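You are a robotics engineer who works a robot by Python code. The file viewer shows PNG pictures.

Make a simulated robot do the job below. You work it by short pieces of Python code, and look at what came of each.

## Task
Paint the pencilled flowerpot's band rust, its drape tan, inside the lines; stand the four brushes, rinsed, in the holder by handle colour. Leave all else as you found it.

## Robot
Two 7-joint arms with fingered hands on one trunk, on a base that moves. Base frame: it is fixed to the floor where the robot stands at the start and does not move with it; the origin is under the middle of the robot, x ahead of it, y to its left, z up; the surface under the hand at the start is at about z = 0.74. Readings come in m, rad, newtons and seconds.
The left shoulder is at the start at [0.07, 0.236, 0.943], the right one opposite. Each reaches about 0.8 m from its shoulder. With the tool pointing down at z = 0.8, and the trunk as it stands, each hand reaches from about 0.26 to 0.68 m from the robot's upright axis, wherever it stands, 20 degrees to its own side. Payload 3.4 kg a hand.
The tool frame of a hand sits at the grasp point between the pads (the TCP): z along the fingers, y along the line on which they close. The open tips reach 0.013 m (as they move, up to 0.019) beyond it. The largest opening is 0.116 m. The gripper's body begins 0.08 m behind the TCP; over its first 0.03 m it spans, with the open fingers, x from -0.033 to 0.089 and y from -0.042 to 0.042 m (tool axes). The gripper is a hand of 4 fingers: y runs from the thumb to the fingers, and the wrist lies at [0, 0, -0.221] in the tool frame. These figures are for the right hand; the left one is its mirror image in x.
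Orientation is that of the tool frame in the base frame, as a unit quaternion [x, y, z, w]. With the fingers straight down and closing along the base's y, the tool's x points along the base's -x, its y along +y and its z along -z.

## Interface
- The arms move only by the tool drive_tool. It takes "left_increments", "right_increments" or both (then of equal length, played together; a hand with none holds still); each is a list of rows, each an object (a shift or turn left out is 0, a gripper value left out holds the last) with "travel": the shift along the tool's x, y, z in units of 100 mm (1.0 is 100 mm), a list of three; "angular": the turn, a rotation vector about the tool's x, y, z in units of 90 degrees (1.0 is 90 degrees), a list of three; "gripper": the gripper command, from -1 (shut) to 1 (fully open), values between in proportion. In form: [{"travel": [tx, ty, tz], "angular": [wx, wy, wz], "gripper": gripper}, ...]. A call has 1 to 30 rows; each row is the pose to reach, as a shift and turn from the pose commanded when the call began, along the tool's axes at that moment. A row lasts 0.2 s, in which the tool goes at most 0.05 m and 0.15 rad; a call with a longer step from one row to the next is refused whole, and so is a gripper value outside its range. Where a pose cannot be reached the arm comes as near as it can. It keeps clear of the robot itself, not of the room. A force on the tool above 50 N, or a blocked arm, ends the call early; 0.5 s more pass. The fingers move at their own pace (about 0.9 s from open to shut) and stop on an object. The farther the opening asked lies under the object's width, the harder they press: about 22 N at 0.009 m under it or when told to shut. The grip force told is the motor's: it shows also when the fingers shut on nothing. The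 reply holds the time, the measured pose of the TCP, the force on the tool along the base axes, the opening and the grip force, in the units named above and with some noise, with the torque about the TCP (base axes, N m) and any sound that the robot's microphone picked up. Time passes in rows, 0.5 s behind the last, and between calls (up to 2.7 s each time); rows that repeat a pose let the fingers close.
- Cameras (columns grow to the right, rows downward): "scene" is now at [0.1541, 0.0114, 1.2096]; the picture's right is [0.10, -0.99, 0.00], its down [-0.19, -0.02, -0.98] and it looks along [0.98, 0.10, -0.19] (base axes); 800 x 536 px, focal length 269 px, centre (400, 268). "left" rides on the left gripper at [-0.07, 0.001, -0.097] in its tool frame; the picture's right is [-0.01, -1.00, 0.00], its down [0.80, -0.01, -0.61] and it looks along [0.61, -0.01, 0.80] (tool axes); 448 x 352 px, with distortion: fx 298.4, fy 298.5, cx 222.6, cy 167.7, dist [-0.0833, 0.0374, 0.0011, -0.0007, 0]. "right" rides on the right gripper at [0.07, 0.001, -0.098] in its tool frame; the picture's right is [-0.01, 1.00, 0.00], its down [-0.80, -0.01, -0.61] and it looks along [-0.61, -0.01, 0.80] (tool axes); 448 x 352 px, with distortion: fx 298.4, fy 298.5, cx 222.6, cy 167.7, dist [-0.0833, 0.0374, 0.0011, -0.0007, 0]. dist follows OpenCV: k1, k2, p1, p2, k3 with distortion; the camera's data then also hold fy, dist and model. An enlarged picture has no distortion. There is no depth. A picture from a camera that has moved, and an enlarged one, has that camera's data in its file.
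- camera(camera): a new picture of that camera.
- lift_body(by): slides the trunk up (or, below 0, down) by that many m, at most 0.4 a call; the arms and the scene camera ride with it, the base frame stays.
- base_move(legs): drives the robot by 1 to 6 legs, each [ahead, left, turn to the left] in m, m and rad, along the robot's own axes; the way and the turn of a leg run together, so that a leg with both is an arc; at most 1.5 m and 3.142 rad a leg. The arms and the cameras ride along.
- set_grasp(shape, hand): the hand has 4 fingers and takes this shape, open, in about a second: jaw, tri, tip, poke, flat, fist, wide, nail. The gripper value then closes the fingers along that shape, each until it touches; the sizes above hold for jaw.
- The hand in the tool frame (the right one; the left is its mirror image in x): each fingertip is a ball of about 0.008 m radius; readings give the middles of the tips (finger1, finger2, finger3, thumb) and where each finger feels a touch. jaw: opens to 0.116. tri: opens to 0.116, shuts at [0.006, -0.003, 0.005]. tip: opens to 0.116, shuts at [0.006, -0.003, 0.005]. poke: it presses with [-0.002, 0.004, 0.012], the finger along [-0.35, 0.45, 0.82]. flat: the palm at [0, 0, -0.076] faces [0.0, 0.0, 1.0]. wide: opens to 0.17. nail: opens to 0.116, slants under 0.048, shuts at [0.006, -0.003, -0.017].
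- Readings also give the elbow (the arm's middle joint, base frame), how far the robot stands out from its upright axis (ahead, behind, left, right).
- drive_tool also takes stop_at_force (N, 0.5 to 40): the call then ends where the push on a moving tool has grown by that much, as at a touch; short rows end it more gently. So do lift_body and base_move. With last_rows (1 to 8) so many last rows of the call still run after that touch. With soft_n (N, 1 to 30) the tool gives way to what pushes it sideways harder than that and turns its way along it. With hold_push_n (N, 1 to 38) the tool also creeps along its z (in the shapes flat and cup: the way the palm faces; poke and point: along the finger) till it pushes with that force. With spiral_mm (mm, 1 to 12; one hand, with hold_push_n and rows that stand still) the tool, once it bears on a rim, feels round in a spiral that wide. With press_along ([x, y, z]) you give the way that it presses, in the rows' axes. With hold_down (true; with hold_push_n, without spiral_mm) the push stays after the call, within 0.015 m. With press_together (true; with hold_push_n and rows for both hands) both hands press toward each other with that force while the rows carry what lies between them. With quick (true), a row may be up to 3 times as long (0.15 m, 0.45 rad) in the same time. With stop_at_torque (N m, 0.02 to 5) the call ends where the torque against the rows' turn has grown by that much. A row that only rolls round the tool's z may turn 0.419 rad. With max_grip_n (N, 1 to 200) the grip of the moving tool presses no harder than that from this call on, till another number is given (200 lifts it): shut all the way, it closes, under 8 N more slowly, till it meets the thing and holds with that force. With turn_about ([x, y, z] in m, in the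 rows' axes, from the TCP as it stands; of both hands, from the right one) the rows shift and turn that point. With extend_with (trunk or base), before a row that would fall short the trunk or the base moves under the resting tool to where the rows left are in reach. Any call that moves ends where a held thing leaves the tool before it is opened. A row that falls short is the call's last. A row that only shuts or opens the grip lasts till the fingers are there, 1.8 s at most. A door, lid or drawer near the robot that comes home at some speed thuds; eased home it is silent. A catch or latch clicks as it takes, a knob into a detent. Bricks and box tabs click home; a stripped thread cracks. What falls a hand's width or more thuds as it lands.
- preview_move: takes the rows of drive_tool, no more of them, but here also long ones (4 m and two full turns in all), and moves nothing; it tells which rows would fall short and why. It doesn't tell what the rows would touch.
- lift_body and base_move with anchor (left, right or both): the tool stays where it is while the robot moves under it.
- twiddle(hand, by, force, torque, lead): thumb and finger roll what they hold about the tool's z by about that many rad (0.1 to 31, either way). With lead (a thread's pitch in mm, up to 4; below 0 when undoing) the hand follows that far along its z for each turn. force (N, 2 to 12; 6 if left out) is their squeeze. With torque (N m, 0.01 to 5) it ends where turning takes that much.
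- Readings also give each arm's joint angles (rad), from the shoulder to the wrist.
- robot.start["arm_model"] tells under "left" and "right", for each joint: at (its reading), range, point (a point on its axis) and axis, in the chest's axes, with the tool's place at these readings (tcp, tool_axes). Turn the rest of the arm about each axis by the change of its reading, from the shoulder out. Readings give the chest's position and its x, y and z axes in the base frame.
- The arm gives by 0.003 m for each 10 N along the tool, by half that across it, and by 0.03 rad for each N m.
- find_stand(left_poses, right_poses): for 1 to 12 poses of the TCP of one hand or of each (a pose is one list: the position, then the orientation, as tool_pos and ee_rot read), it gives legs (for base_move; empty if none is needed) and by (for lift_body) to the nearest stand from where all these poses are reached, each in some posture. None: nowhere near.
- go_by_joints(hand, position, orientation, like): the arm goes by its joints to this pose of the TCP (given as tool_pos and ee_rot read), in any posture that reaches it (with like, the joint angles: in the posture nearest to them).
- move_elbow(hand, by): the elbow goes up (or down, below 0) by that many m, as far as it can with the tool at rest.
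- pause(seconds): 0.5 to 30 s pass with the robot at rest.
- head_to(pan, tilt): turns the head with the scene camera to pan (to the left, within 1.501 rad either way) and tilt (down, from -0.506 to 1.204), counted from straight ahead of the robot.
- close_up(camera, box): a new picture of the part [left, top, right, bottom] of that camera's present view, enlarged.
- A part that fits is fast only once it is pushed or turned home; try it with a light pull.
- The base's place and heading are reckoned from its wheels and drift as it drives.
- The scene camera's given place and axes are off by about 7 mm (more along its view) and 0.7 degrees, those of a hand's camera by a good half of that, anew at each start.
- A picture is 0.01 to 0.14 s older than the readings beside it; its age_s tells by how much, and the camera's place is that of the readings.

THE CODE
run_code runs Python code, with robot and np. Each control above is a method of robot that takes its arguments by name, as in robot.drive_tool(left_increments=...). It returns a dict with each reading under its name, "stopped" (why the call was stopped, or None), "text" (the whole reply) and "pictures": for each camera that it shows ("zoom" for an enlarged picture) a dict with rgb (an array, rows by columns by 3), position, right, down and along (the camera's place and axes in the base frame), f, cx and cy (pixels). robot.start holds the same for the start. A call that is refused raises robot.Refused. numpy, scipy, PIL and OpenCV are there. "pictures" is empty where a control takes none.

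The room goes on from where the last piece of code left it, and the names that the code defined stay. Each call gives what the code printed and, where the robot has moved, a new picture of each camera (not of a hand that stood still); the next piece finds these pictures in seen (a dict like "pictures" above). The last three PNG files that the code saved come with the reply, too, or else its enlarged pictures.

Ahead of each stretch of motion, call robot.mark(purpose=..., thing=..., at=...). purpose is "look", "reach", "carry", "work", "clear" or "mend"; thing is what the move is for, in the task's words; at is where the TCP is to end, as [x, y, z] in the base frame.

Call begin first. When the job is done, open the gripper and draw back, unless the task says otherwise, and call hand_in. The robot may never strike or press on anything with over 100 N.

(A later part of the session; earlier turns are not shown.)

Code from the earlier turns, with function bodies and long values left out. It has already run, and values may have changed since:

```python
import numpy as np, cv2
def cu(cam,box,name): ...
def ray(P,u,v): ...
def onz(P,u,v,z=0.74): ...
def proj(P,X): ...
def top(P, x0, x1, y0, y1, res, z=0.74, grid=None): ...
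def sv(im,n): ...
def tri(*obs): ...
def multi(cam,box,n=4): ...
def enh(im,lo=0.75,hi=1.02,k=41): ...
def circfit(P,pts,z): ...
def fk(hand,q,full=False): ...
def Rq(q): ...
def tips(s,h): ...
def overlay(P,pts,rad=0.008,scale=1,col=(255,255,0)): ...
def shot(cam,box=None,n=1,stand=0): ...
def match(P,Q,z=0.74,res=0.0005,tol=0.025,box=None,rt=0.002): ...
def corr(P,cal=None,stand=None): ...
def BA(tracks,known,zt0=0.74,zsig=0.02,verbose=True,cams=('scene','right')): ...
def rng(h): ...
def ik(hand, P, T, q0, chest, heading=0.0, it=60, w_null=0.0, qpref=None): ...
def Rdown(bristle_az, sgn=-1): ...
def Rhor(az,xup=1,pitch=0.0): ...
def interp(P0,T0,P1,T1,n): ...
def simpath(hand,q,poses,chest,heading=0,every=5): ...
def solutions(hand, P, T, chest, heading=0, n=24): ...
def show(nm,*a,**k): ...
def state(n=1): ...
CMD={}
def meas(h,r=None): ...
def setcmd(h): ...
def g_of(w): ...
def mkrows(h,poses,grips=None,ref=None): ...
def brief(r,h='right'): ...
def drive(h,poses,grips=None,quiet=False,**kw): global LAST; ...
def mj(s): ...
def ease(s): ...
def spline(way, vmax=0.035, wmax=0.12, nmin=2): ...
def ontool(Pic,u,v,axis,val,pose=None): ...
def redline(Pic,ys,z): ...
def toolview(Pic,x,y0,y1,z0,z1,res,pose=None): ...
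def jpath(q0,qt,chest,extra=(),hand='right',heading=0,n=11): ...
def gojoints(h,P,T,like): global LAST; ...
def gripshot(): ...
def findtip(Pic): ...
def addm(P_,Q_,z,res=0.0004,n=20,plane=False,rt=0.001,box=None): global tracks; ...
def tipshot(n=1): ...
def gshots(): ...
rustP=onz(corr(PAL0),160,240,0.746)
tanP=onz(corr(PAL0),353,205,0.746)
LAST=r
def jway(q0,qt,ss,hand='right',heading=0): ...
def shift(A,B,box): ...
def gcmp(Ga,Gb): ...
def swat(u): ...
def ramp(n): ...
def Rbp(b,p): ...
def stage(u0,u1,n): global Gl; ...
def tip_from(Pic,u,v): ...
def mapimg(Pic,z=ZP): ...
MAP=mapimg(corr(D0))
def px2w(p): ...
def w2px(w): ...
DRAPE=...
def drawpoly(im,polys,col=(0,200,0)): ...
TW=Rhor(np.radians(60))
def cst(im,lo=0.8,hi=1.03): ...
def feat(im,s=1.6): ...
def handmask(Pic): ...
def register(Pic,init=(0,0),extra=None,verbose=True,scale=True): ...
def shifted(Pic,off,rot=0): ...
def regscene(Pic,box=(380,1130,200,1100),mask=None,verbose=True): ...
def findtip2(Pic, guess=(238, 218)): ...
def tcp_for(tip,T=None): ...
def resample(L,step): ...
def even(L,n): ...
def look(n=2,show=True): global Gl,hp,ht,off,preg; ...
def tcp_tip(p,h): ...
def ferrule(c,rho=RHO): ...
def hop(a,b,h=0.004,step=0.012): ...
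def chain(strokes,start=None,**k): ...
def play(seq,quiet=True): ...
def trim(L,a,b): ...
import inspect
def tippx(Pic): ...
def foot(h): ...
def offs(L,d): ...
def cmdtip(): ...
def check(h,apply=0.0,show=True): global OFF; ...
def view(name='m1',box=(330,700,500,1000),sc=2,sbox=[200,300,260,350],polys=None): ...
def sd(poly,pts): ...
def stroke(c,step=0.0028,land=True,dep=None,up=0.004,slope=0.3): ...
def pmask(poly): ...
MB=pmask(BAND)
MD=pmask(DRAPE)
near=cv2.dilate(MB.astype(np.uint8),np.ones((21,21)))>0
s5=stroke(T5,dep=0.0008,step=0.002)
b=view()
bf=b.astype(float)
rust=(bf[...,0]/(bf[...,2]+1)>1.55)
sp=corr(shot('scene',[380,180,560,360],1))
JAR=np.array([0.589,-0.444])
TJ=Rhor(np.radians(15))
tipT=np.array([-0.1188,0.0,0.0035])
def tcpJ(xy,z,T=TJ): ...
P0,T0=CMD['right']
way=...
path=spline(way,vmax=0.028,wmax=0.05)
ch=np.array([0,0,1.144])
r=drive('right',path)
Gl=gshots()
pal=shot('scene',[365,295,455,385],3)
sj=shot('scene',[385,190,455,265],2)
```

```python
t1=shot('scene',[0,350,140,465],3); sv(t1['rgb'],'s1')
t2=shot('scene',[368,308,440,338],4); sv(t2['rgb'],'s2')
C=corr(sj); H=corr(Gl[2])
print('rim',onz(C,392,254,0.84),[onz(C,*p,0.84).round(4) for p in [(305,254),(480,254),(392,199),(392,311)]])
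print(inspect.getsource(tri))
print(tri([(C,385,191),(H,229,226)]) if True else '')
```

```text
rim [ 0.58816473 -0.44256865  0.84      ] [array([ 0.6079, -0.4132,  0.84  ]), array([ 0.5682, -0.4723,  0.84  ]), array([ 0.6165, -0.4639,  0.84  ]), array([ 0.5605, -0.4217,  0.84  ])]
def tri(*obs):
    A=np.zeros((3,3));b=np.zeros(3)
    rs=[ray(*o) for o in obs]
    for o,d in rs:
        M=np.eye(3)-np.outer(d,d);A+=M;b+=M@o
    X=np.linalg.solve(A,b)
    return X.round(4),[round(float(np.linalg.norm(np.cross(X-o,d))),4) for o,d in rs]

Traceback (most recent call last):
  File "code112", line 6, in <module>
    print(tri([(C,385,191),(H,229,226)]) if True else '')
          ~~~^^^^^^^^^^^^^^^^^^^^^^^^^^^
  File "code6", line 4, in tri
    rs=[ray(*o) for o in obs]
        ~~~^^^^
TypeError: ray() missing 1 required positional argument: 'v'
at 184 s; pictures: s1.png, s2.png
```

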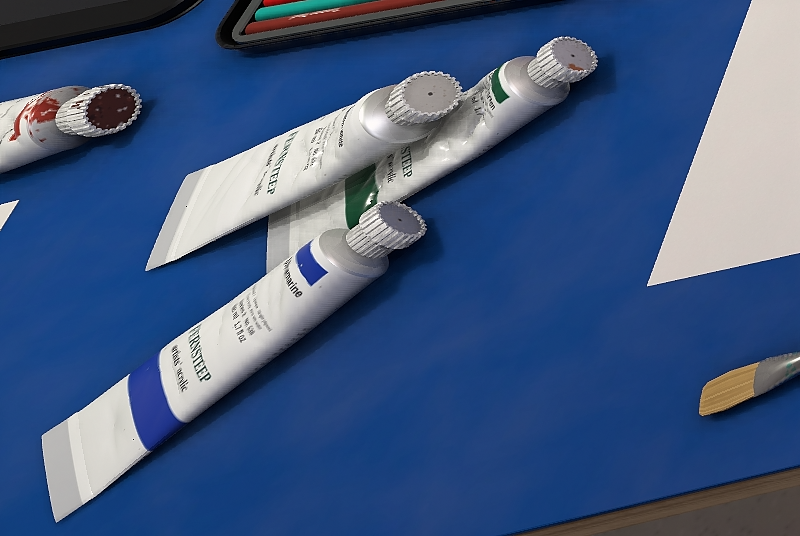

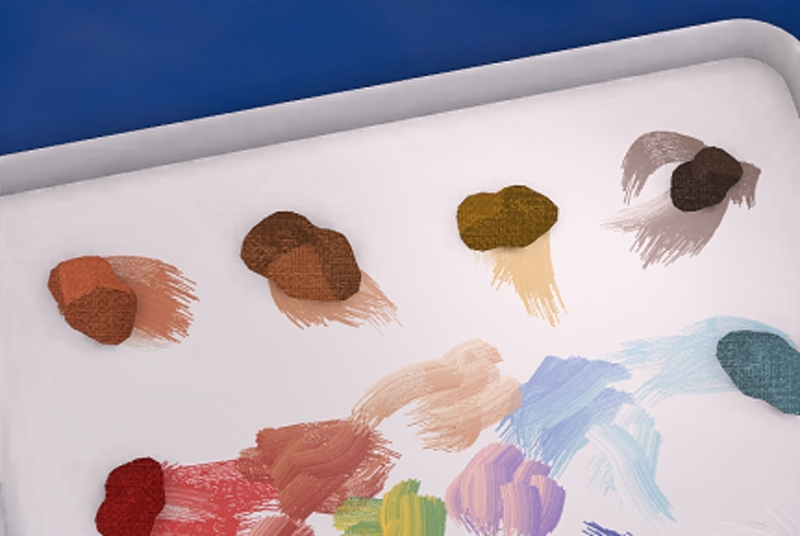

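```python
print(tri((C,385,191),(H,229,226)), CMD['right'][0]+TJ@tipT)
JAR=np.array([0.5875,-0.4445])
def swirl(xy,z,rad=0.012,turns=3,n=7,T=TJ,tp=None):
    tp=tipT if tp is None else tp; N=turns*n; out=[]
    for i in range(1,N+1):
        a=2*np.pi*i/n; r_=rad*min(1,i/3,(N-i)/2); out.append((np.r_[xy+r_*np.array([np.cos(a),np.sin(a)]),z]-T@tp,T))
    return out
dn=spline([CMD['right'],(tcpJ(JAR,0.768),TJ)],vmax=0.02)
robot.mark(purpose='work',thing='rinse the red brush in the jar',at=tcpJ(JAR,0.768).tolist())
r=drive('right',dn+swirl(JAR,0.768))
Gl=gshots(); sv(np.hstack([g['rgb'] for g in Gl]),'o1'); sj=shot('scene',[385,190,455,265],2); sv(sj['rgb'],'s2')
```

```text
(array([ 0.5908, -0.4404,  0.87  ]), [0.0015, 0.0015]) [ 0.589 -0.444  0.868]
t 190.3 stop None pos [ 0.5831 -0.4439  0.8873] F [-0.8, 0.1, 0.5] M [0.0, 0.01, 0.0] w 0.005 gf 3.6 q [0.056, 0.337, 0.517, 1.428, 1.759, -0.801, 0.103] elb [0.1089, -0.3404, 0.8949]
   err mm [-1.   1.5  0.5] mrad [-3.2  2.4  4.8]
at 190 s; pictures: scene, right, o1.png, s2.png
```

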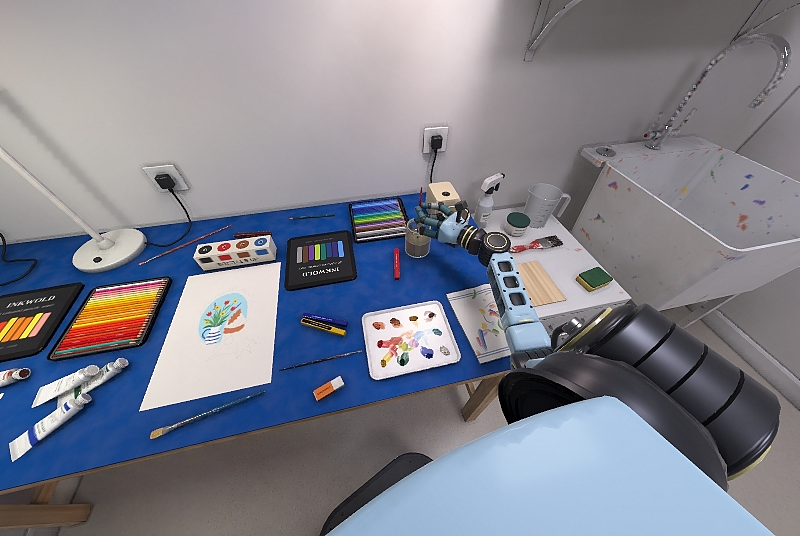

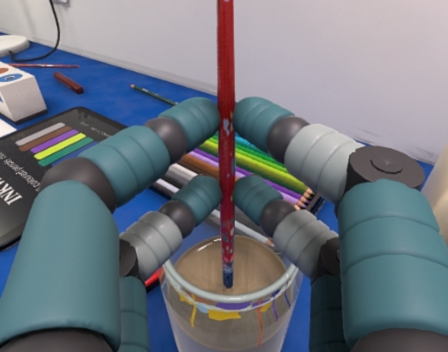

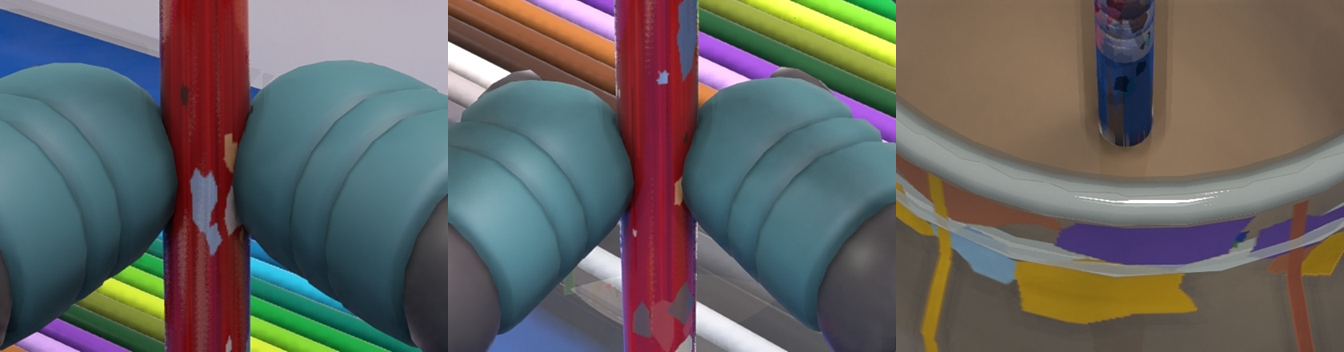

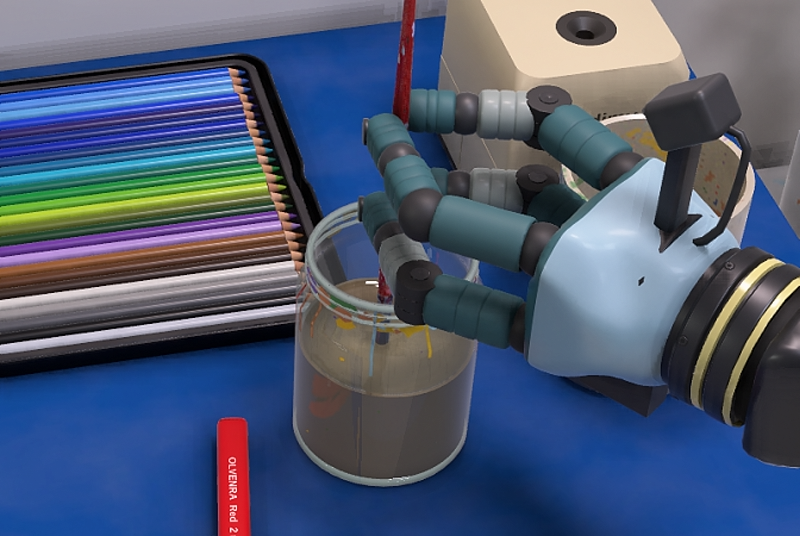

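```python
r=drive('right',spline([CMD['right'],(tcpJ(JAR,0.858),TJ)],vmax=0.02))
ht=tipshot(3); sj=shot('scene',[405,200,435,230],3); sv(np.hstack([cv2.resize(ht['rgb'],None,fx=536/352,fy=536/352),sj['rgb']]),'o1')
```

```text
t 192.1 stop None pos [ 0.5837 -0.4428  0.9763] F [-0.4, 0.3, -0.1] M [-0.03, 0.0, 0.02] w 0.005 gf 2.5 q [0.024, 0.463, 0.497, 1.66, 1.625, -0.738, 0.469] elb [0.0975, -0.3702, 0.9065]
   err mm [-0.4  2.6 -0.5] mrad [-0.7 -5.8  0.6]
at 192 s; pictures: scene, right, o1.png
```

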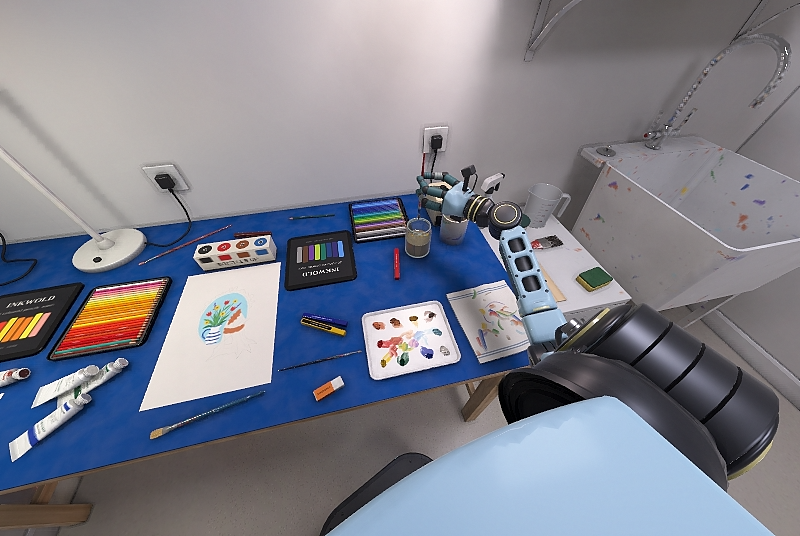

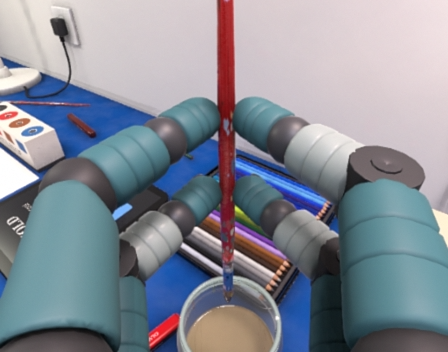

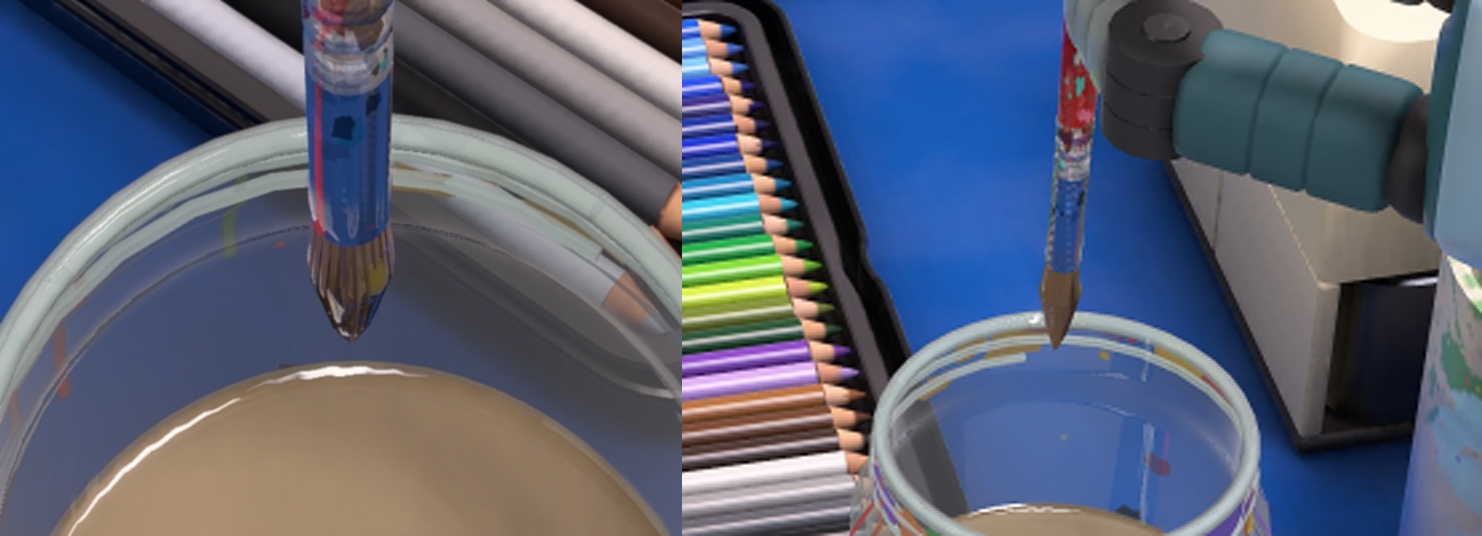

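```python
TB=Rhor(np.radians(15)); BL0=np.array([0.357,-0.458]); BL1=np.array([0.362,-0.418])
way=[CMD['right'],(tcpJ([0.53,-0.447],0.858),TJ),(tcpJ([0.40,-0.46],0.80,TB),TB),(tcpJ(BL0,0.758,TB),TB)]
path=spline(way,vmax=0.028,wmax=0.05)
r=robot.preview_move(right_increments=mkrows('right',path+[(tcpJ(BL0,0.742,TB),TB),(tcpJ(BL1,0.742,TB),TB)])); print(len(path),r['text'])
if 'every row' in r['text']:
    robot.mark(purpose='carry',thing='red brush to the towel, to blot',at=path[-1][0].tolist())
    r=drive('right',path); ht=tipshot(2); sj=shot('scene',[445,280,505,340],2); sv(np.hstack([cv2.resize(ht['rgb'],None,fx=536/352,fy=536/352),sj['rgb']]),'o1')
```

```text
12 every row is in reach
right fingertips at the last pose, as now bent (base frame): [[0.364, -0.427, 0.88], [0.365, -0.427, 0.842], [0.36, -0.407, 0.842], [0.359, -0.407, 0.88]]
t 195.2 stop None pos [ 0.3531 -0.4581  0.8762] F [-0.9, 0.0, 0.1] M [0.0, 0.02, 0.0] w 0.005 gf 2.8 q [-0.506, 0.052, 0.955, 1.852, 2.007, -1.138, 0.007] elb [-0.044, -0.2753, 0.8992]
   err mm [-0.5  0.8 -0.6] mrad [-0.8 -4.4 -2.4]
at 195 s; pictures: scene, right, o1.png
```

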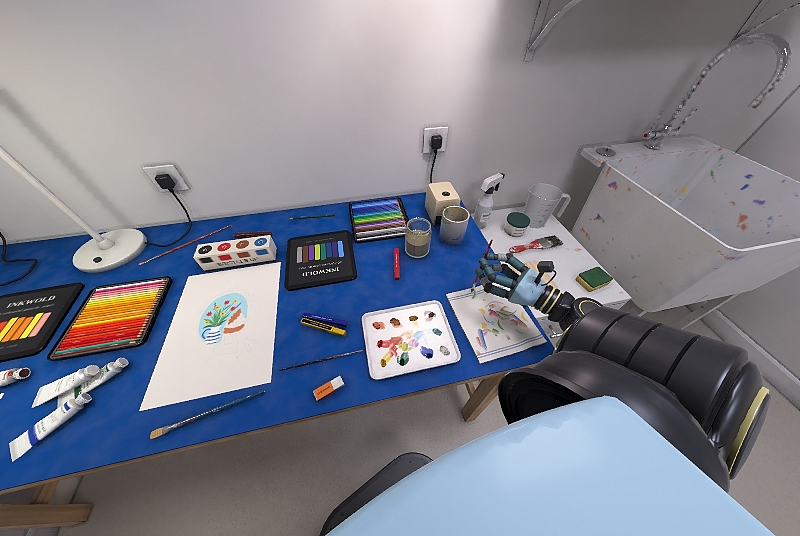

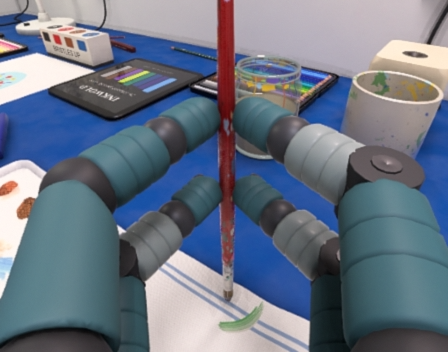

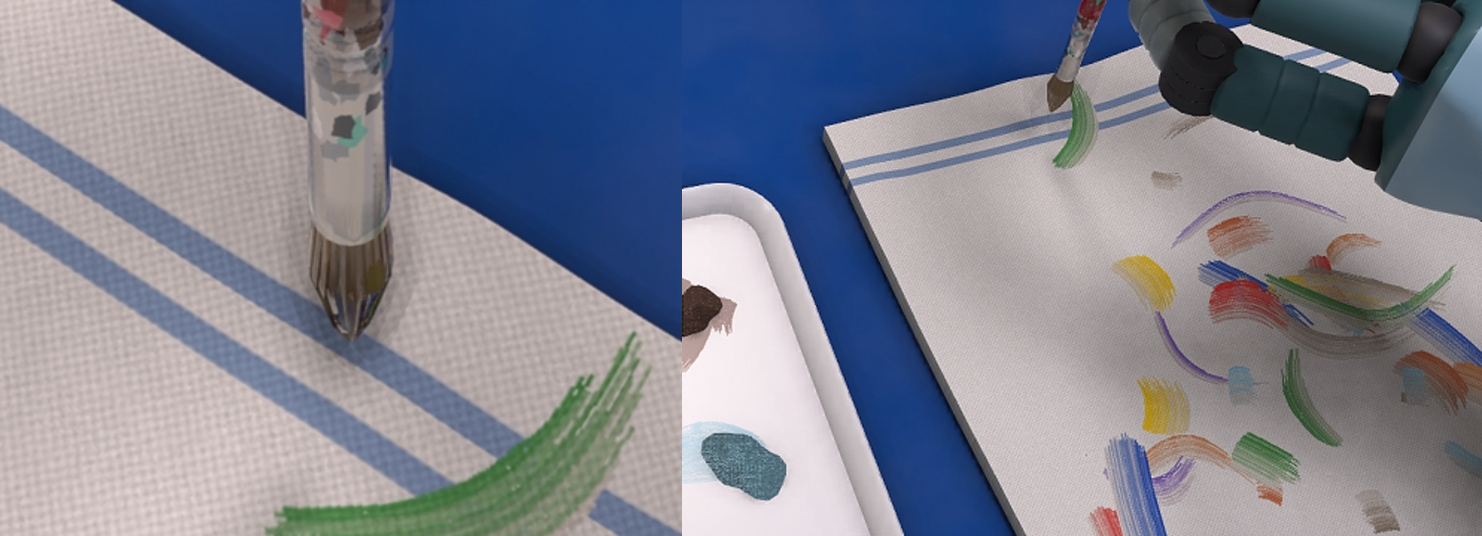

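```python
C=corr(sj);H=corr(ht); s=536/352
print('smear',tri((C,378,163),(H,272/s,525/s)),'tip',tri((C,372,112),(H,349/s,342/s)),CMD['right'][0]+TB@tipT)
def line(a,b,z0,z1,n,T,tp=None):
    tp=tipT if tp is None else tp
    return [(np.r_[np.array(a)+(np.array(b)-a)*i/n,z0+(z1-z0)*i/n]-T@tp,T) for i in range(1,n+1)]
A0=np.array([0.352,-0.452]);A1=np.array([0.347,-0.443]);A2=np.array([0.338,-0.425])
seq=line(BL0,A0,0.758,0.7475,2,TB)+line(A0,A1,0.7475,0.7435,2,TB)+line(A1,A2,0.7435,0.7435,4,TB)
robot.mark(purpose='work',thing='blot the red brush on the towel',at=seq[-1][0].tolist())
r=drive('right',seq); ht=tipshot(2); sj=shot('scene',[445,280,505,340],2); sv(np.hstack([cv2.resize(ht['rgb'],None,fx=536/352,fy=536/352),sj['rgb']]),'o1')
```

```text
smear (array([ 0.3494, -0.4529,  0.7456]), [0.0015, 0.0015]) tip (array([ 0.3595, -0.4567,  0.7572]), [0.0015, 0.0015]) [ 0.357 -0.458  0.758]
t 197.5 stop None pos [ 0.3351 -0.4259  0.8629] F [0.4, -0.3, -0.5] M [-0.02, 0.0, 0.04] w 0.005 gf 3.2 q [-0.557, -0.065, 0.935, 1.92, 2.002, -1.154, -0.056] elb [-0.0596, -0.2414, 0.9043]
   err mm [0.5 0.  0.6] mrad [-1.  -3.   0.6]
at 198 s; pictures: scene, right, o1.png
```

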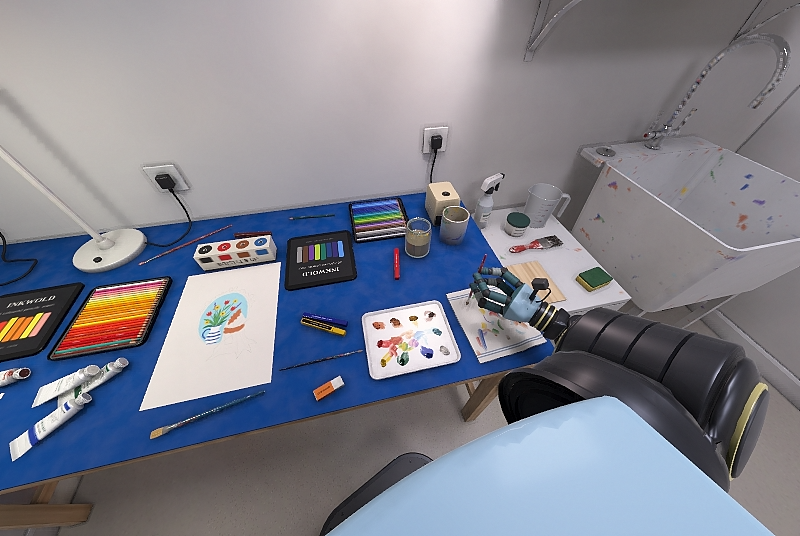

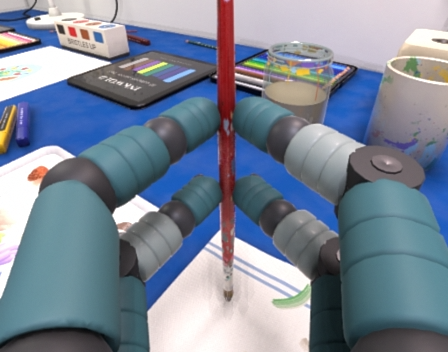

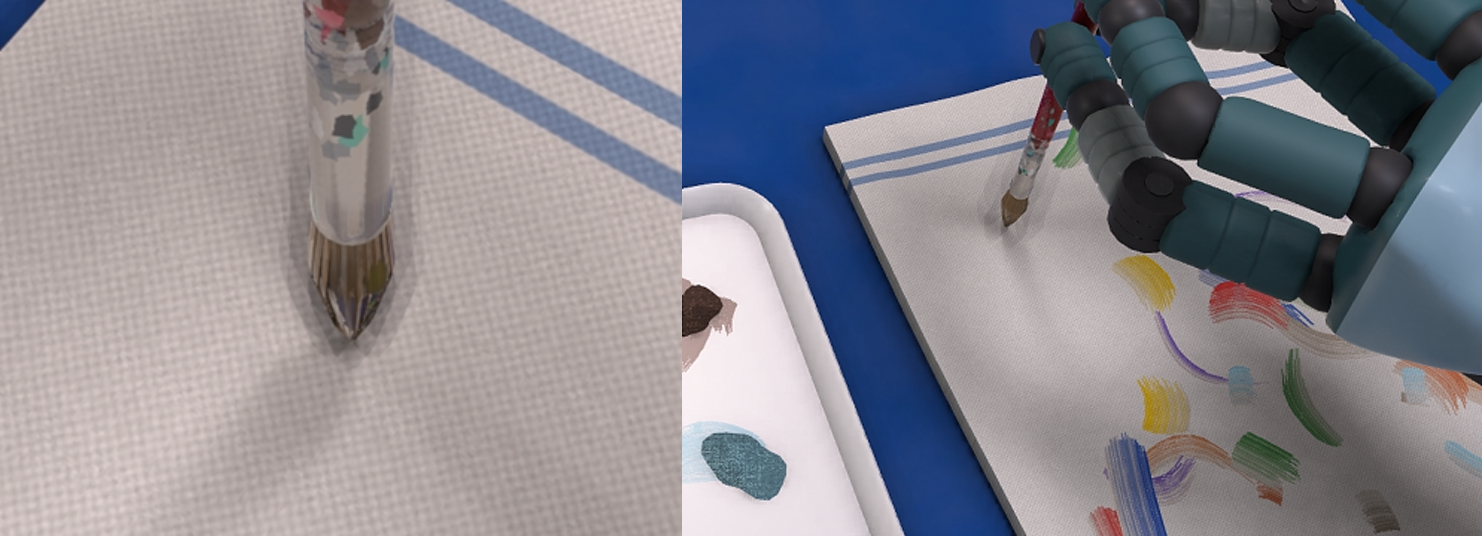

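```python
A3=np.array([0.347,-0.421]);A4=np.array([0.368,-0.416])
seq=line(A2,A3,0.7435,0.7403,2,TB)+line(A3,A4,0.7403,0.7403,5,TB)
r=drive('right',seq); ht=tipshot(2); sj=shot('scene',[445,280,505,340],2); sv(np.hstack([cv2.resize(ht['rgb'],None,fx=536/352,fy=536/352),sj['rgb']]),'o1')
```

```text
t 199.3 stop None pos [ 0.3631 -0.4186  0.8599] F [-0.1, 0.2, 0.4] M [-0.04, 0.01, 0.04] w 0.005 gf 2.7 q [-0.508, -0.051, 0.88, 1.909, 1.946, -1.101, -0.044] elb [-0.0461, -0.2469, 0.895]
   err mm [-1.5 -1.7  0.8] mrad [-2.4 -3.2  2. ]
at 199 s; pictures: scene, right, o1.png
```

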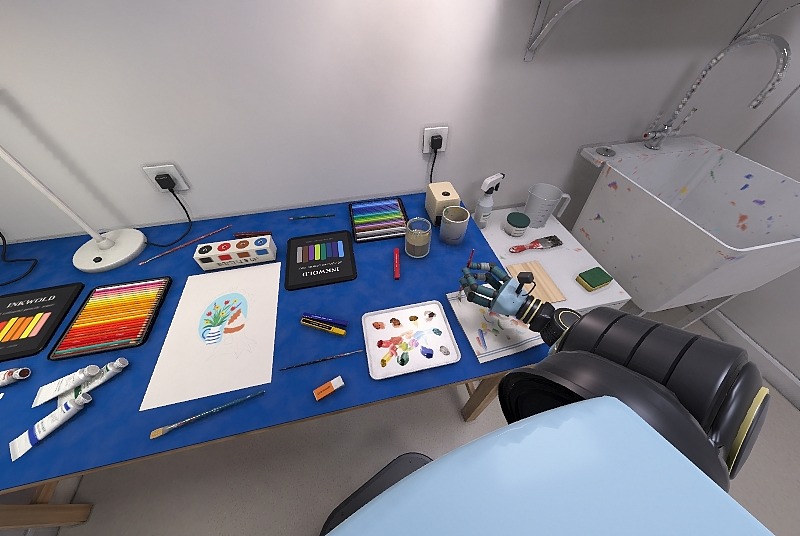

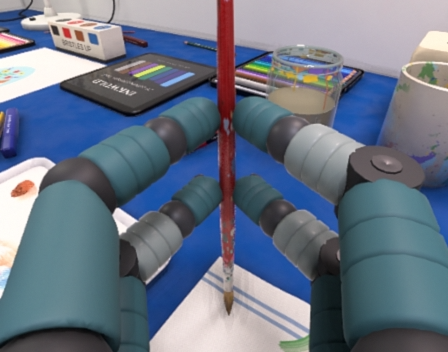

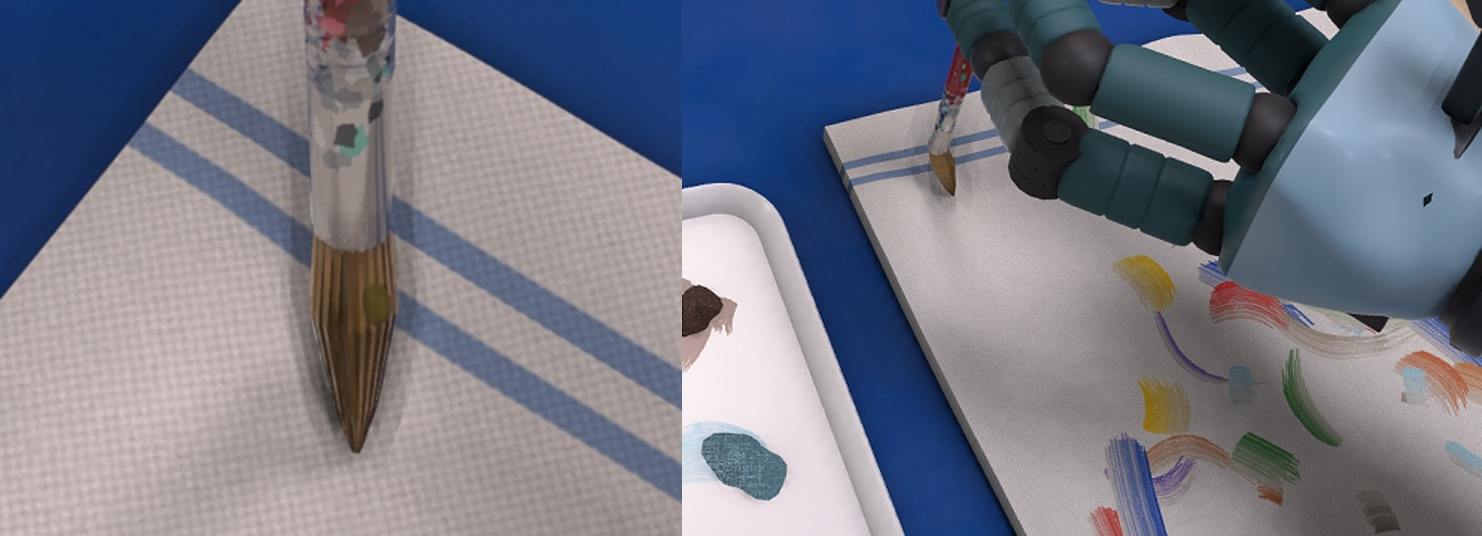

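```python
print(tanP,rustP)
TP=Rhor(np.radians(45)); TAN=np.array([0.4085,-0.2395])
way=[CMD['right'],(tcpJ([0.374,-0.405],0.762,TB),TB),(tcpJ([0.395,-0.31],0.778,Rhor(np.radians(33))),Rhor(np.radians(33))),(tcpJ(TAN,0.759,TP),TP)]
path=spline(way,vmax=0.025,wmax=0.05)
r=robot.preview_move(right_increments=mkrows('right',path+[(tcpJ(TAN,0.745,TP),TP)])); print(len(path),r['text'])
if 'every row' in r['text']:
    robot.mark(purpose='carry',thing='red brush to the tan paint',at=path[-1][0].tolist())
    r=drive('right',path); ht=tipshot(2); sj=shot('scene',[370,295,430,345],2); sv(np.hstack([cv2.resize(ht['rgb'],None,fx=536/352,fy=536/352),sj['rgb']]),'o1')
    print('aim px',proj(corr(ht),np.r_[TAN,0.747]),proj(corr(sj),np.r_[TAN,0.747]))
```

```text
[ 0.40838385 -0.23883472  0.746     ] [ 0.42526679 -0.19400522  0.746     ]
14 every row is in reach
right fingertips at the last pose, as now bent (base frame): [[0.415, -0.245, 0.882], [0.416, -0.245, 0.844], [0.401, -0.231, 0.844], [0.401, -0.231, 0.882]]
t 202.5 stop None pos [ 0.4049 -0.2423  0.8759] F [0.3, -0.4, -0.5] M [0.0, -0.05, -0.02] w 0.005 gf 2.6 q [-0.449, 0.056, 0.51, 2.0, 1.815, -1.218, 0.049] elb [-0.025, -0.2642, 0.8894]
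   err mm [-1.1 -0.3 -1.9] mrad [-1.5 -3.7  1.4]
aim px [218.0364838  273.65687735] [349.73508046 285.7226892 ]
at 202 s; pictures: scene, right, o1.png
```

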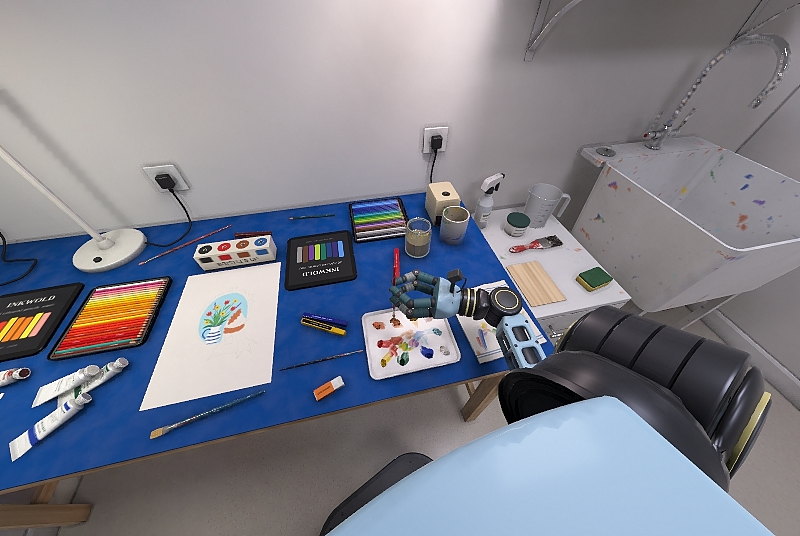

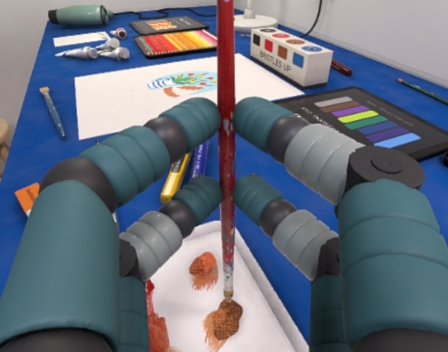

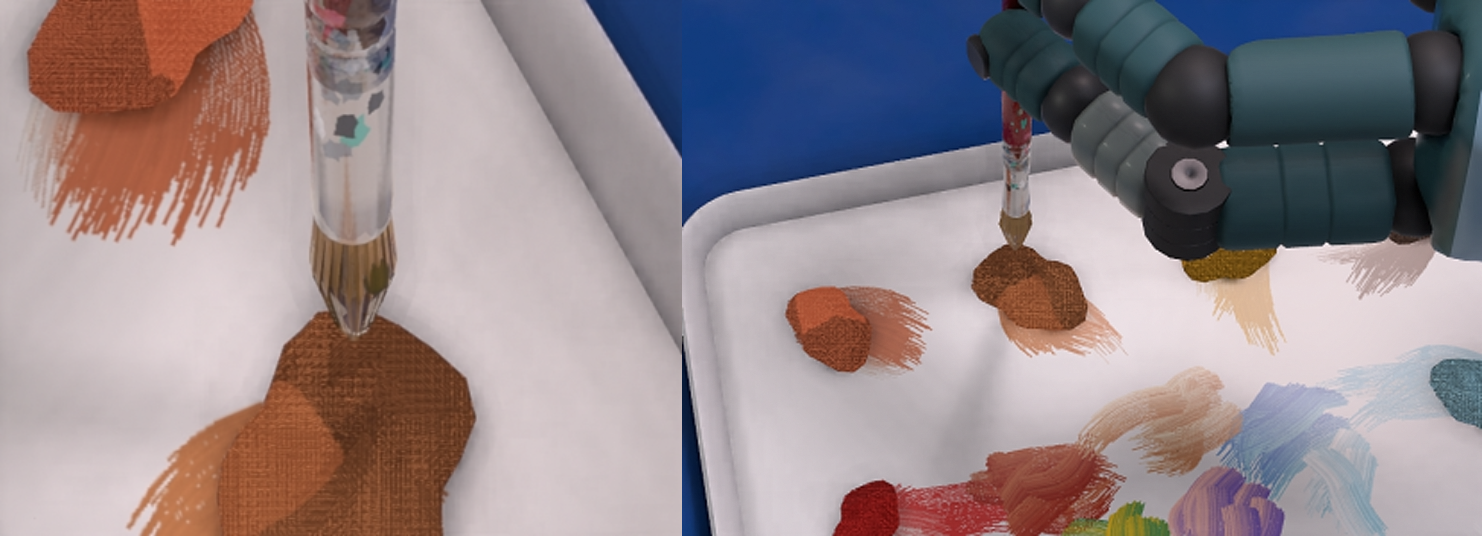

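```python
C=corr(sj);H=corr(ht); s=536/352
print('patch',tri((C,343,300),(H,278/s,462/s)),'tip',tri((C,335,250),(H,355/s,341/s)),CMD['right'][0]+TP@tipT, onz(C,133,303,0.7465))
TAN=np.array([0.4050,-0.2395])
def load_seq():
    return line(CMD['right'][0][:2]+(TP@tipT)[:2],TAN,(CMD['right'][0]+TP@tipT)[2],0.7495,2,TP)+line(TAN,TAN,0.7495,0.7465,1,TP)+swirl(TAN,0.7465,rad=0.0025,turns=1,n=7,T=TP)
robot.mark(purpose='work',thing='load the red brush with tan paint',at=tcpJ(TAN,0.7465,TP).tolist())
r=drive('right',load_seq()+line(TAN,TAN,0.7465,0.762,2,TP))
ht=tipshot(2); sj=shot('scene',[370,295,430,345],2); sv(np.hstack([cv2.resize(ht['rgb'],None,fx=536/352,fy=536/352),sj['rgb']]),'o1')
```

```text
patch (array([ 0.4058, -0.2372,  0.7438]), [0.0018, 0.0018]) tip (array([ 0.4125, -0.2392,  0.7557]), [0.0014, 0.0014]) [ 0.4085 -0.2395  0.759 ] [ 0.43349217 -0.19501883  0.7465    ]
t 205.4 stop None pos [ 0.4018 -0.2422  0.88  ] F [0.8, -0.4, 0.2] M [-0.01, 0.03, 0.0] w 0.0038 gf 3.0 q [-0.464, 0.054, 0.513, 2.023, 1.817, -1.218, 0.058] elb [-0.0284, -0.2652, 0.8879]
   err mm [-0.7 -0.2 -0.8] mrad [-1.5 -3.7  1.4]
at 205 s; pictures: scene, right, o1.png
```

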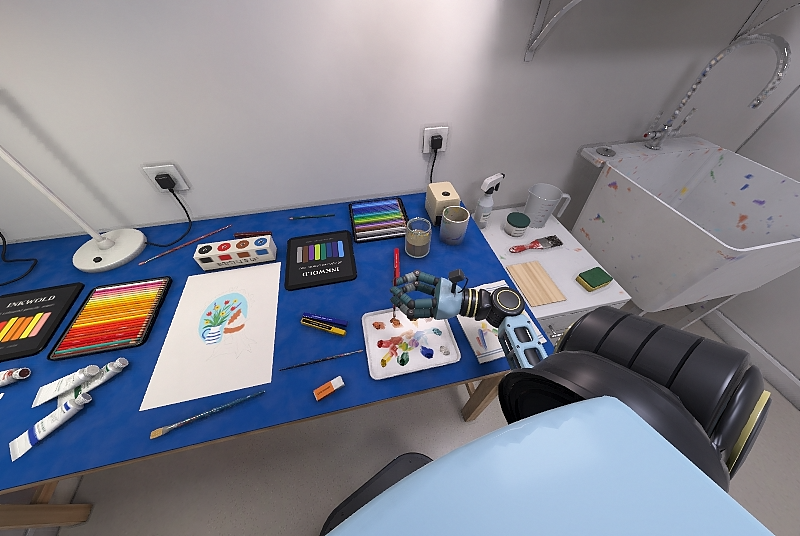

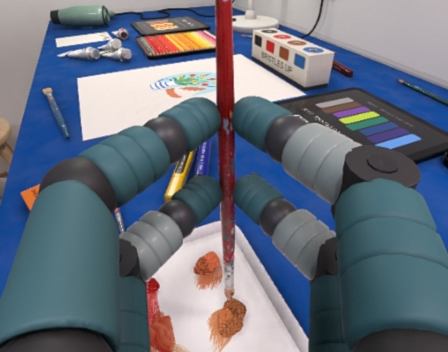

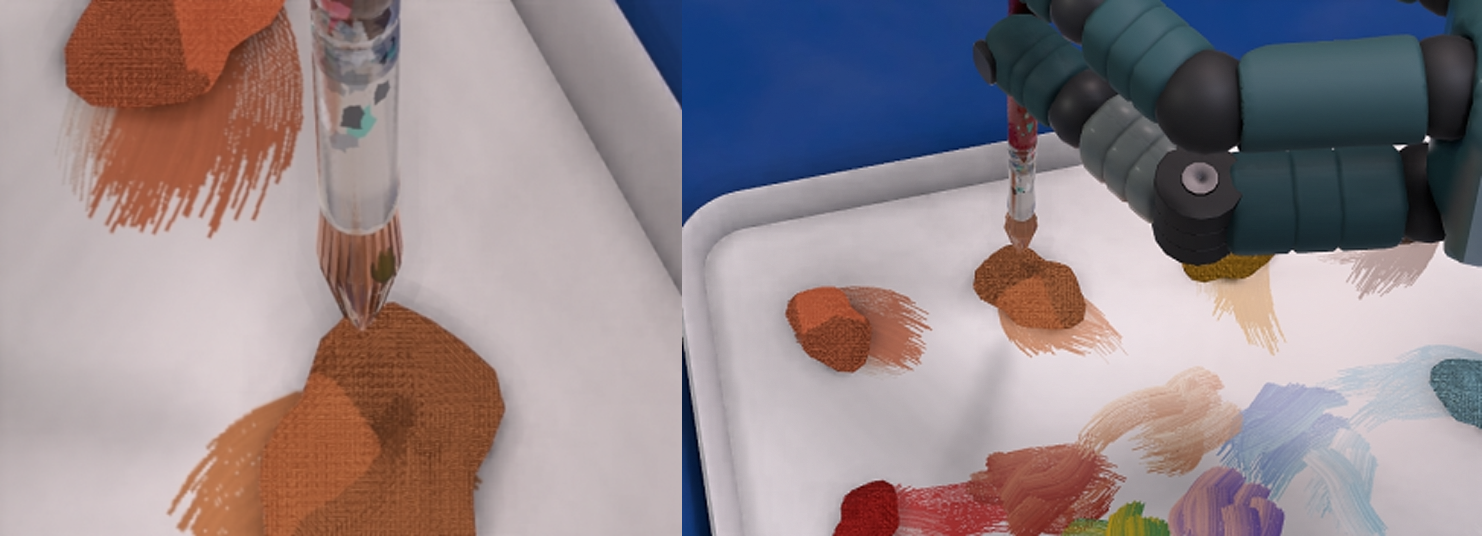

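```python
Gl=gshots(); sv(np.hstack([g['rgb'] for g in Gl]),'o1'); print(LAST['right_touch'] if 'right_touch' in LAST else [k for k in LAST])
print(np.round(DRAPE).astype(int).tolist())
DT=cv2.distanceTransform(MD.astype(np.uint8),cv2.DIST_L2,cv2.DIST_MASK_PRECISE)*0.15
v=drawpoly(MAP,[DRAPE]).copy()
for lv,c in ((3.8,(255,0,0)),(8.5,(0,0,255)),(13.5,(255,0,255)),(18.5,(0,150,150))):
    cs,_=cv2.findContours((DT>lv).astype(np.uint8),cv2.RETR_LIST,cv2.CHAIN_APPROX_NONE); cv2.drawContours(v,cs,-1,c,1)
for i,p in enumerate(DRAPE): cv2.putText(v,str(i),(int(p[0])+3,int(p[1])),cv2.FONT_HERSHEY_SIMPLEX,0.4,(0,0,0),1)
sv(cv2.resize(v[450:1150,230:1030],None,fx=1.5,fy=1.5),'m2')
```

```text
[[0.0182, 0.0025, 0.0051], [-0.0187, 0.0038, 0.0051], [-0.0175, -0.0031, 0.004], [0.0189, -0.0038, 0.0041]]
[[593, 490], [554, 572], [519, 647], [477, 691], [404, 715], [390, 784], [349, 826], [266, 855], [357, 875], [446, 864], [519, 891], [586, 934], [669, 954], [676, 1005], [662, 1082], [791, 978], [834, 1033], [875, 1109], [883, 1012], [874, 940], [930, 954], [995, 999], [953, 899], [887, 832], [868, 759], [880, 667], [890, 582], [855, 600], [814, 606], [774, 605], [724, 593], [675, 571], [690, 647], [688, 722], [661, 779], [564, 728], [607, 519]]
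at 205 s; pictures: o1.png, m2.png
```

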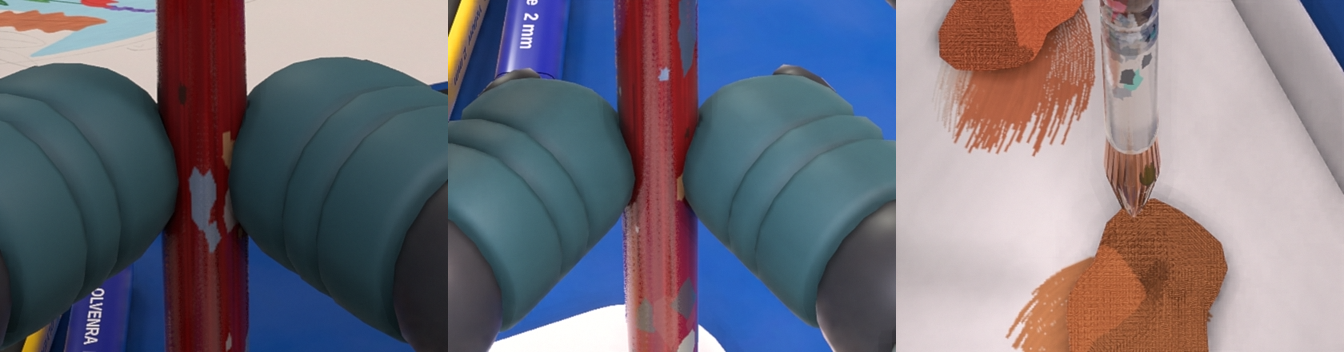

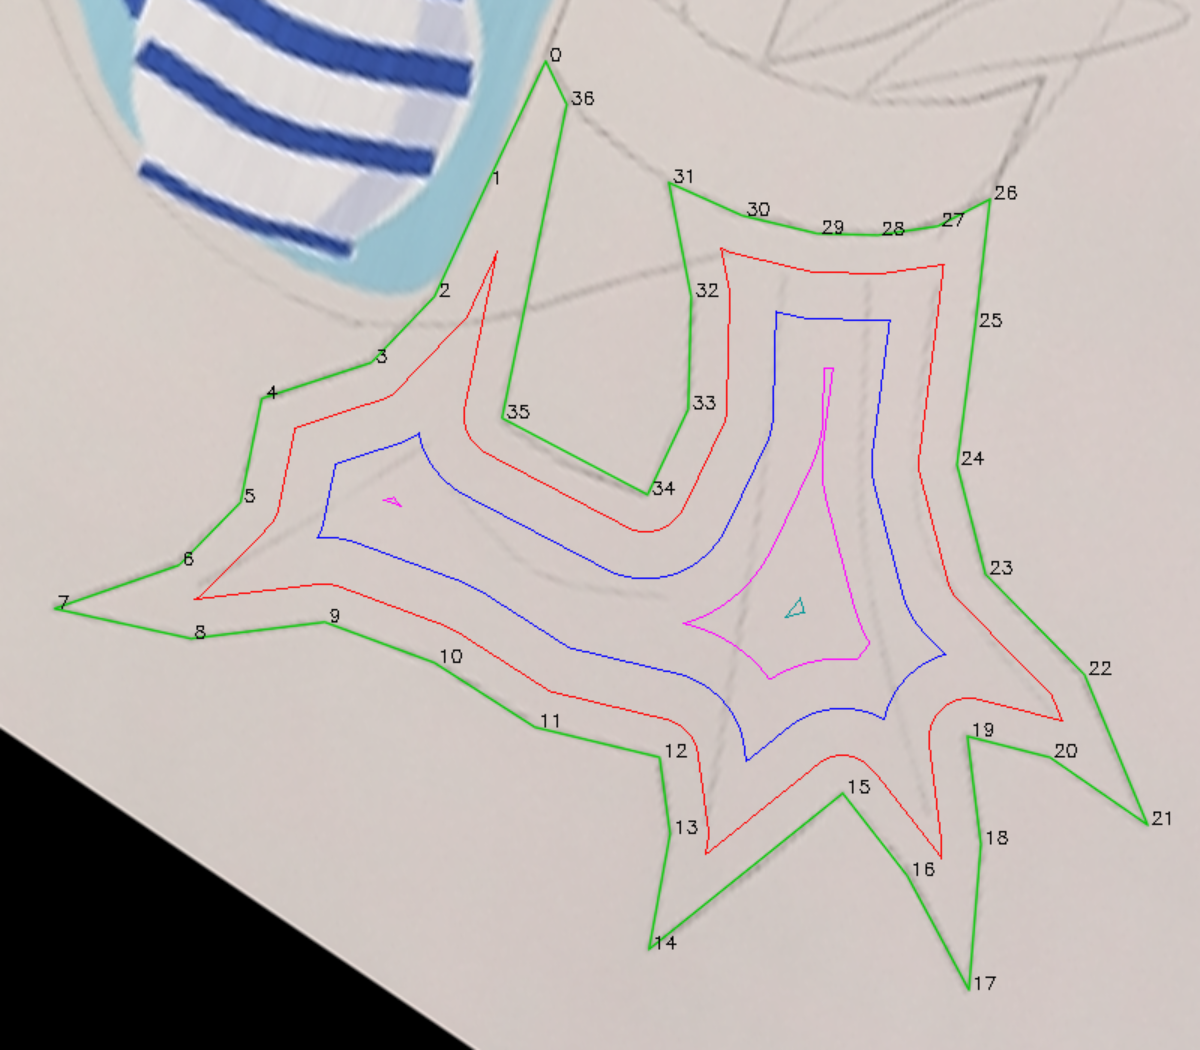

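```python
def W(*pp): return np.array([px2w(np.array(p,float)) for p in pp])
tipT=np.array([-0.1188,0.00018876,0.00716014])
SA=W((783,680),(779,760),(786,820),(797,872))
sA=stroke(SA,dep=0.001)
def go_paper(p,h=0.004):
    Pe=tcp_tip(p,h); P0,T0=CMD['right']
    way=[(P0,T0),(P0+[0.012,0.022,0.018],Rhor(np.radians(46))),(Pe+[-0.045,-0.08,0.036],Rhor(np.radians(57))),(Pe,TW)]
    return spline(way,vmax=0.032,wmax=0.05)
path=go_paper(sA[0][0]); print(len(path))
robot.mark(purpose='carry',thing='loaded red brush to the drape',at=path[-1][0].tolist())
r=drive('right',path); e=check(0.0042); b=view(box=(450,1150,230,1030),sc=1.2,sbox=[170,280,280,390])
```

```text
15
t 209.6 stop None pos [0.5952 0.0916 0.8611] F [0.1, -0.1, 0.0] M [0.02, -0.01, -0.04] w 0.0047 gf 3.3 q [0.363, -0.166, -0.225, 1.141, 1.534, -0.771, -0.054] elb [0.1931, -0.1853, 0.9035]
   err mm [-0.6 -0.4 -2.4] mrad [-3.9  1.  -4.7]
reg corr 0.63 off mm [3.21 1.07 0.98] rot mrad -6.0
foot err mm [1.06 0.51] tip px [234.6 207.8] match 0.77
at 210 s; pictures: scene, right, o1.png, m1.png
```

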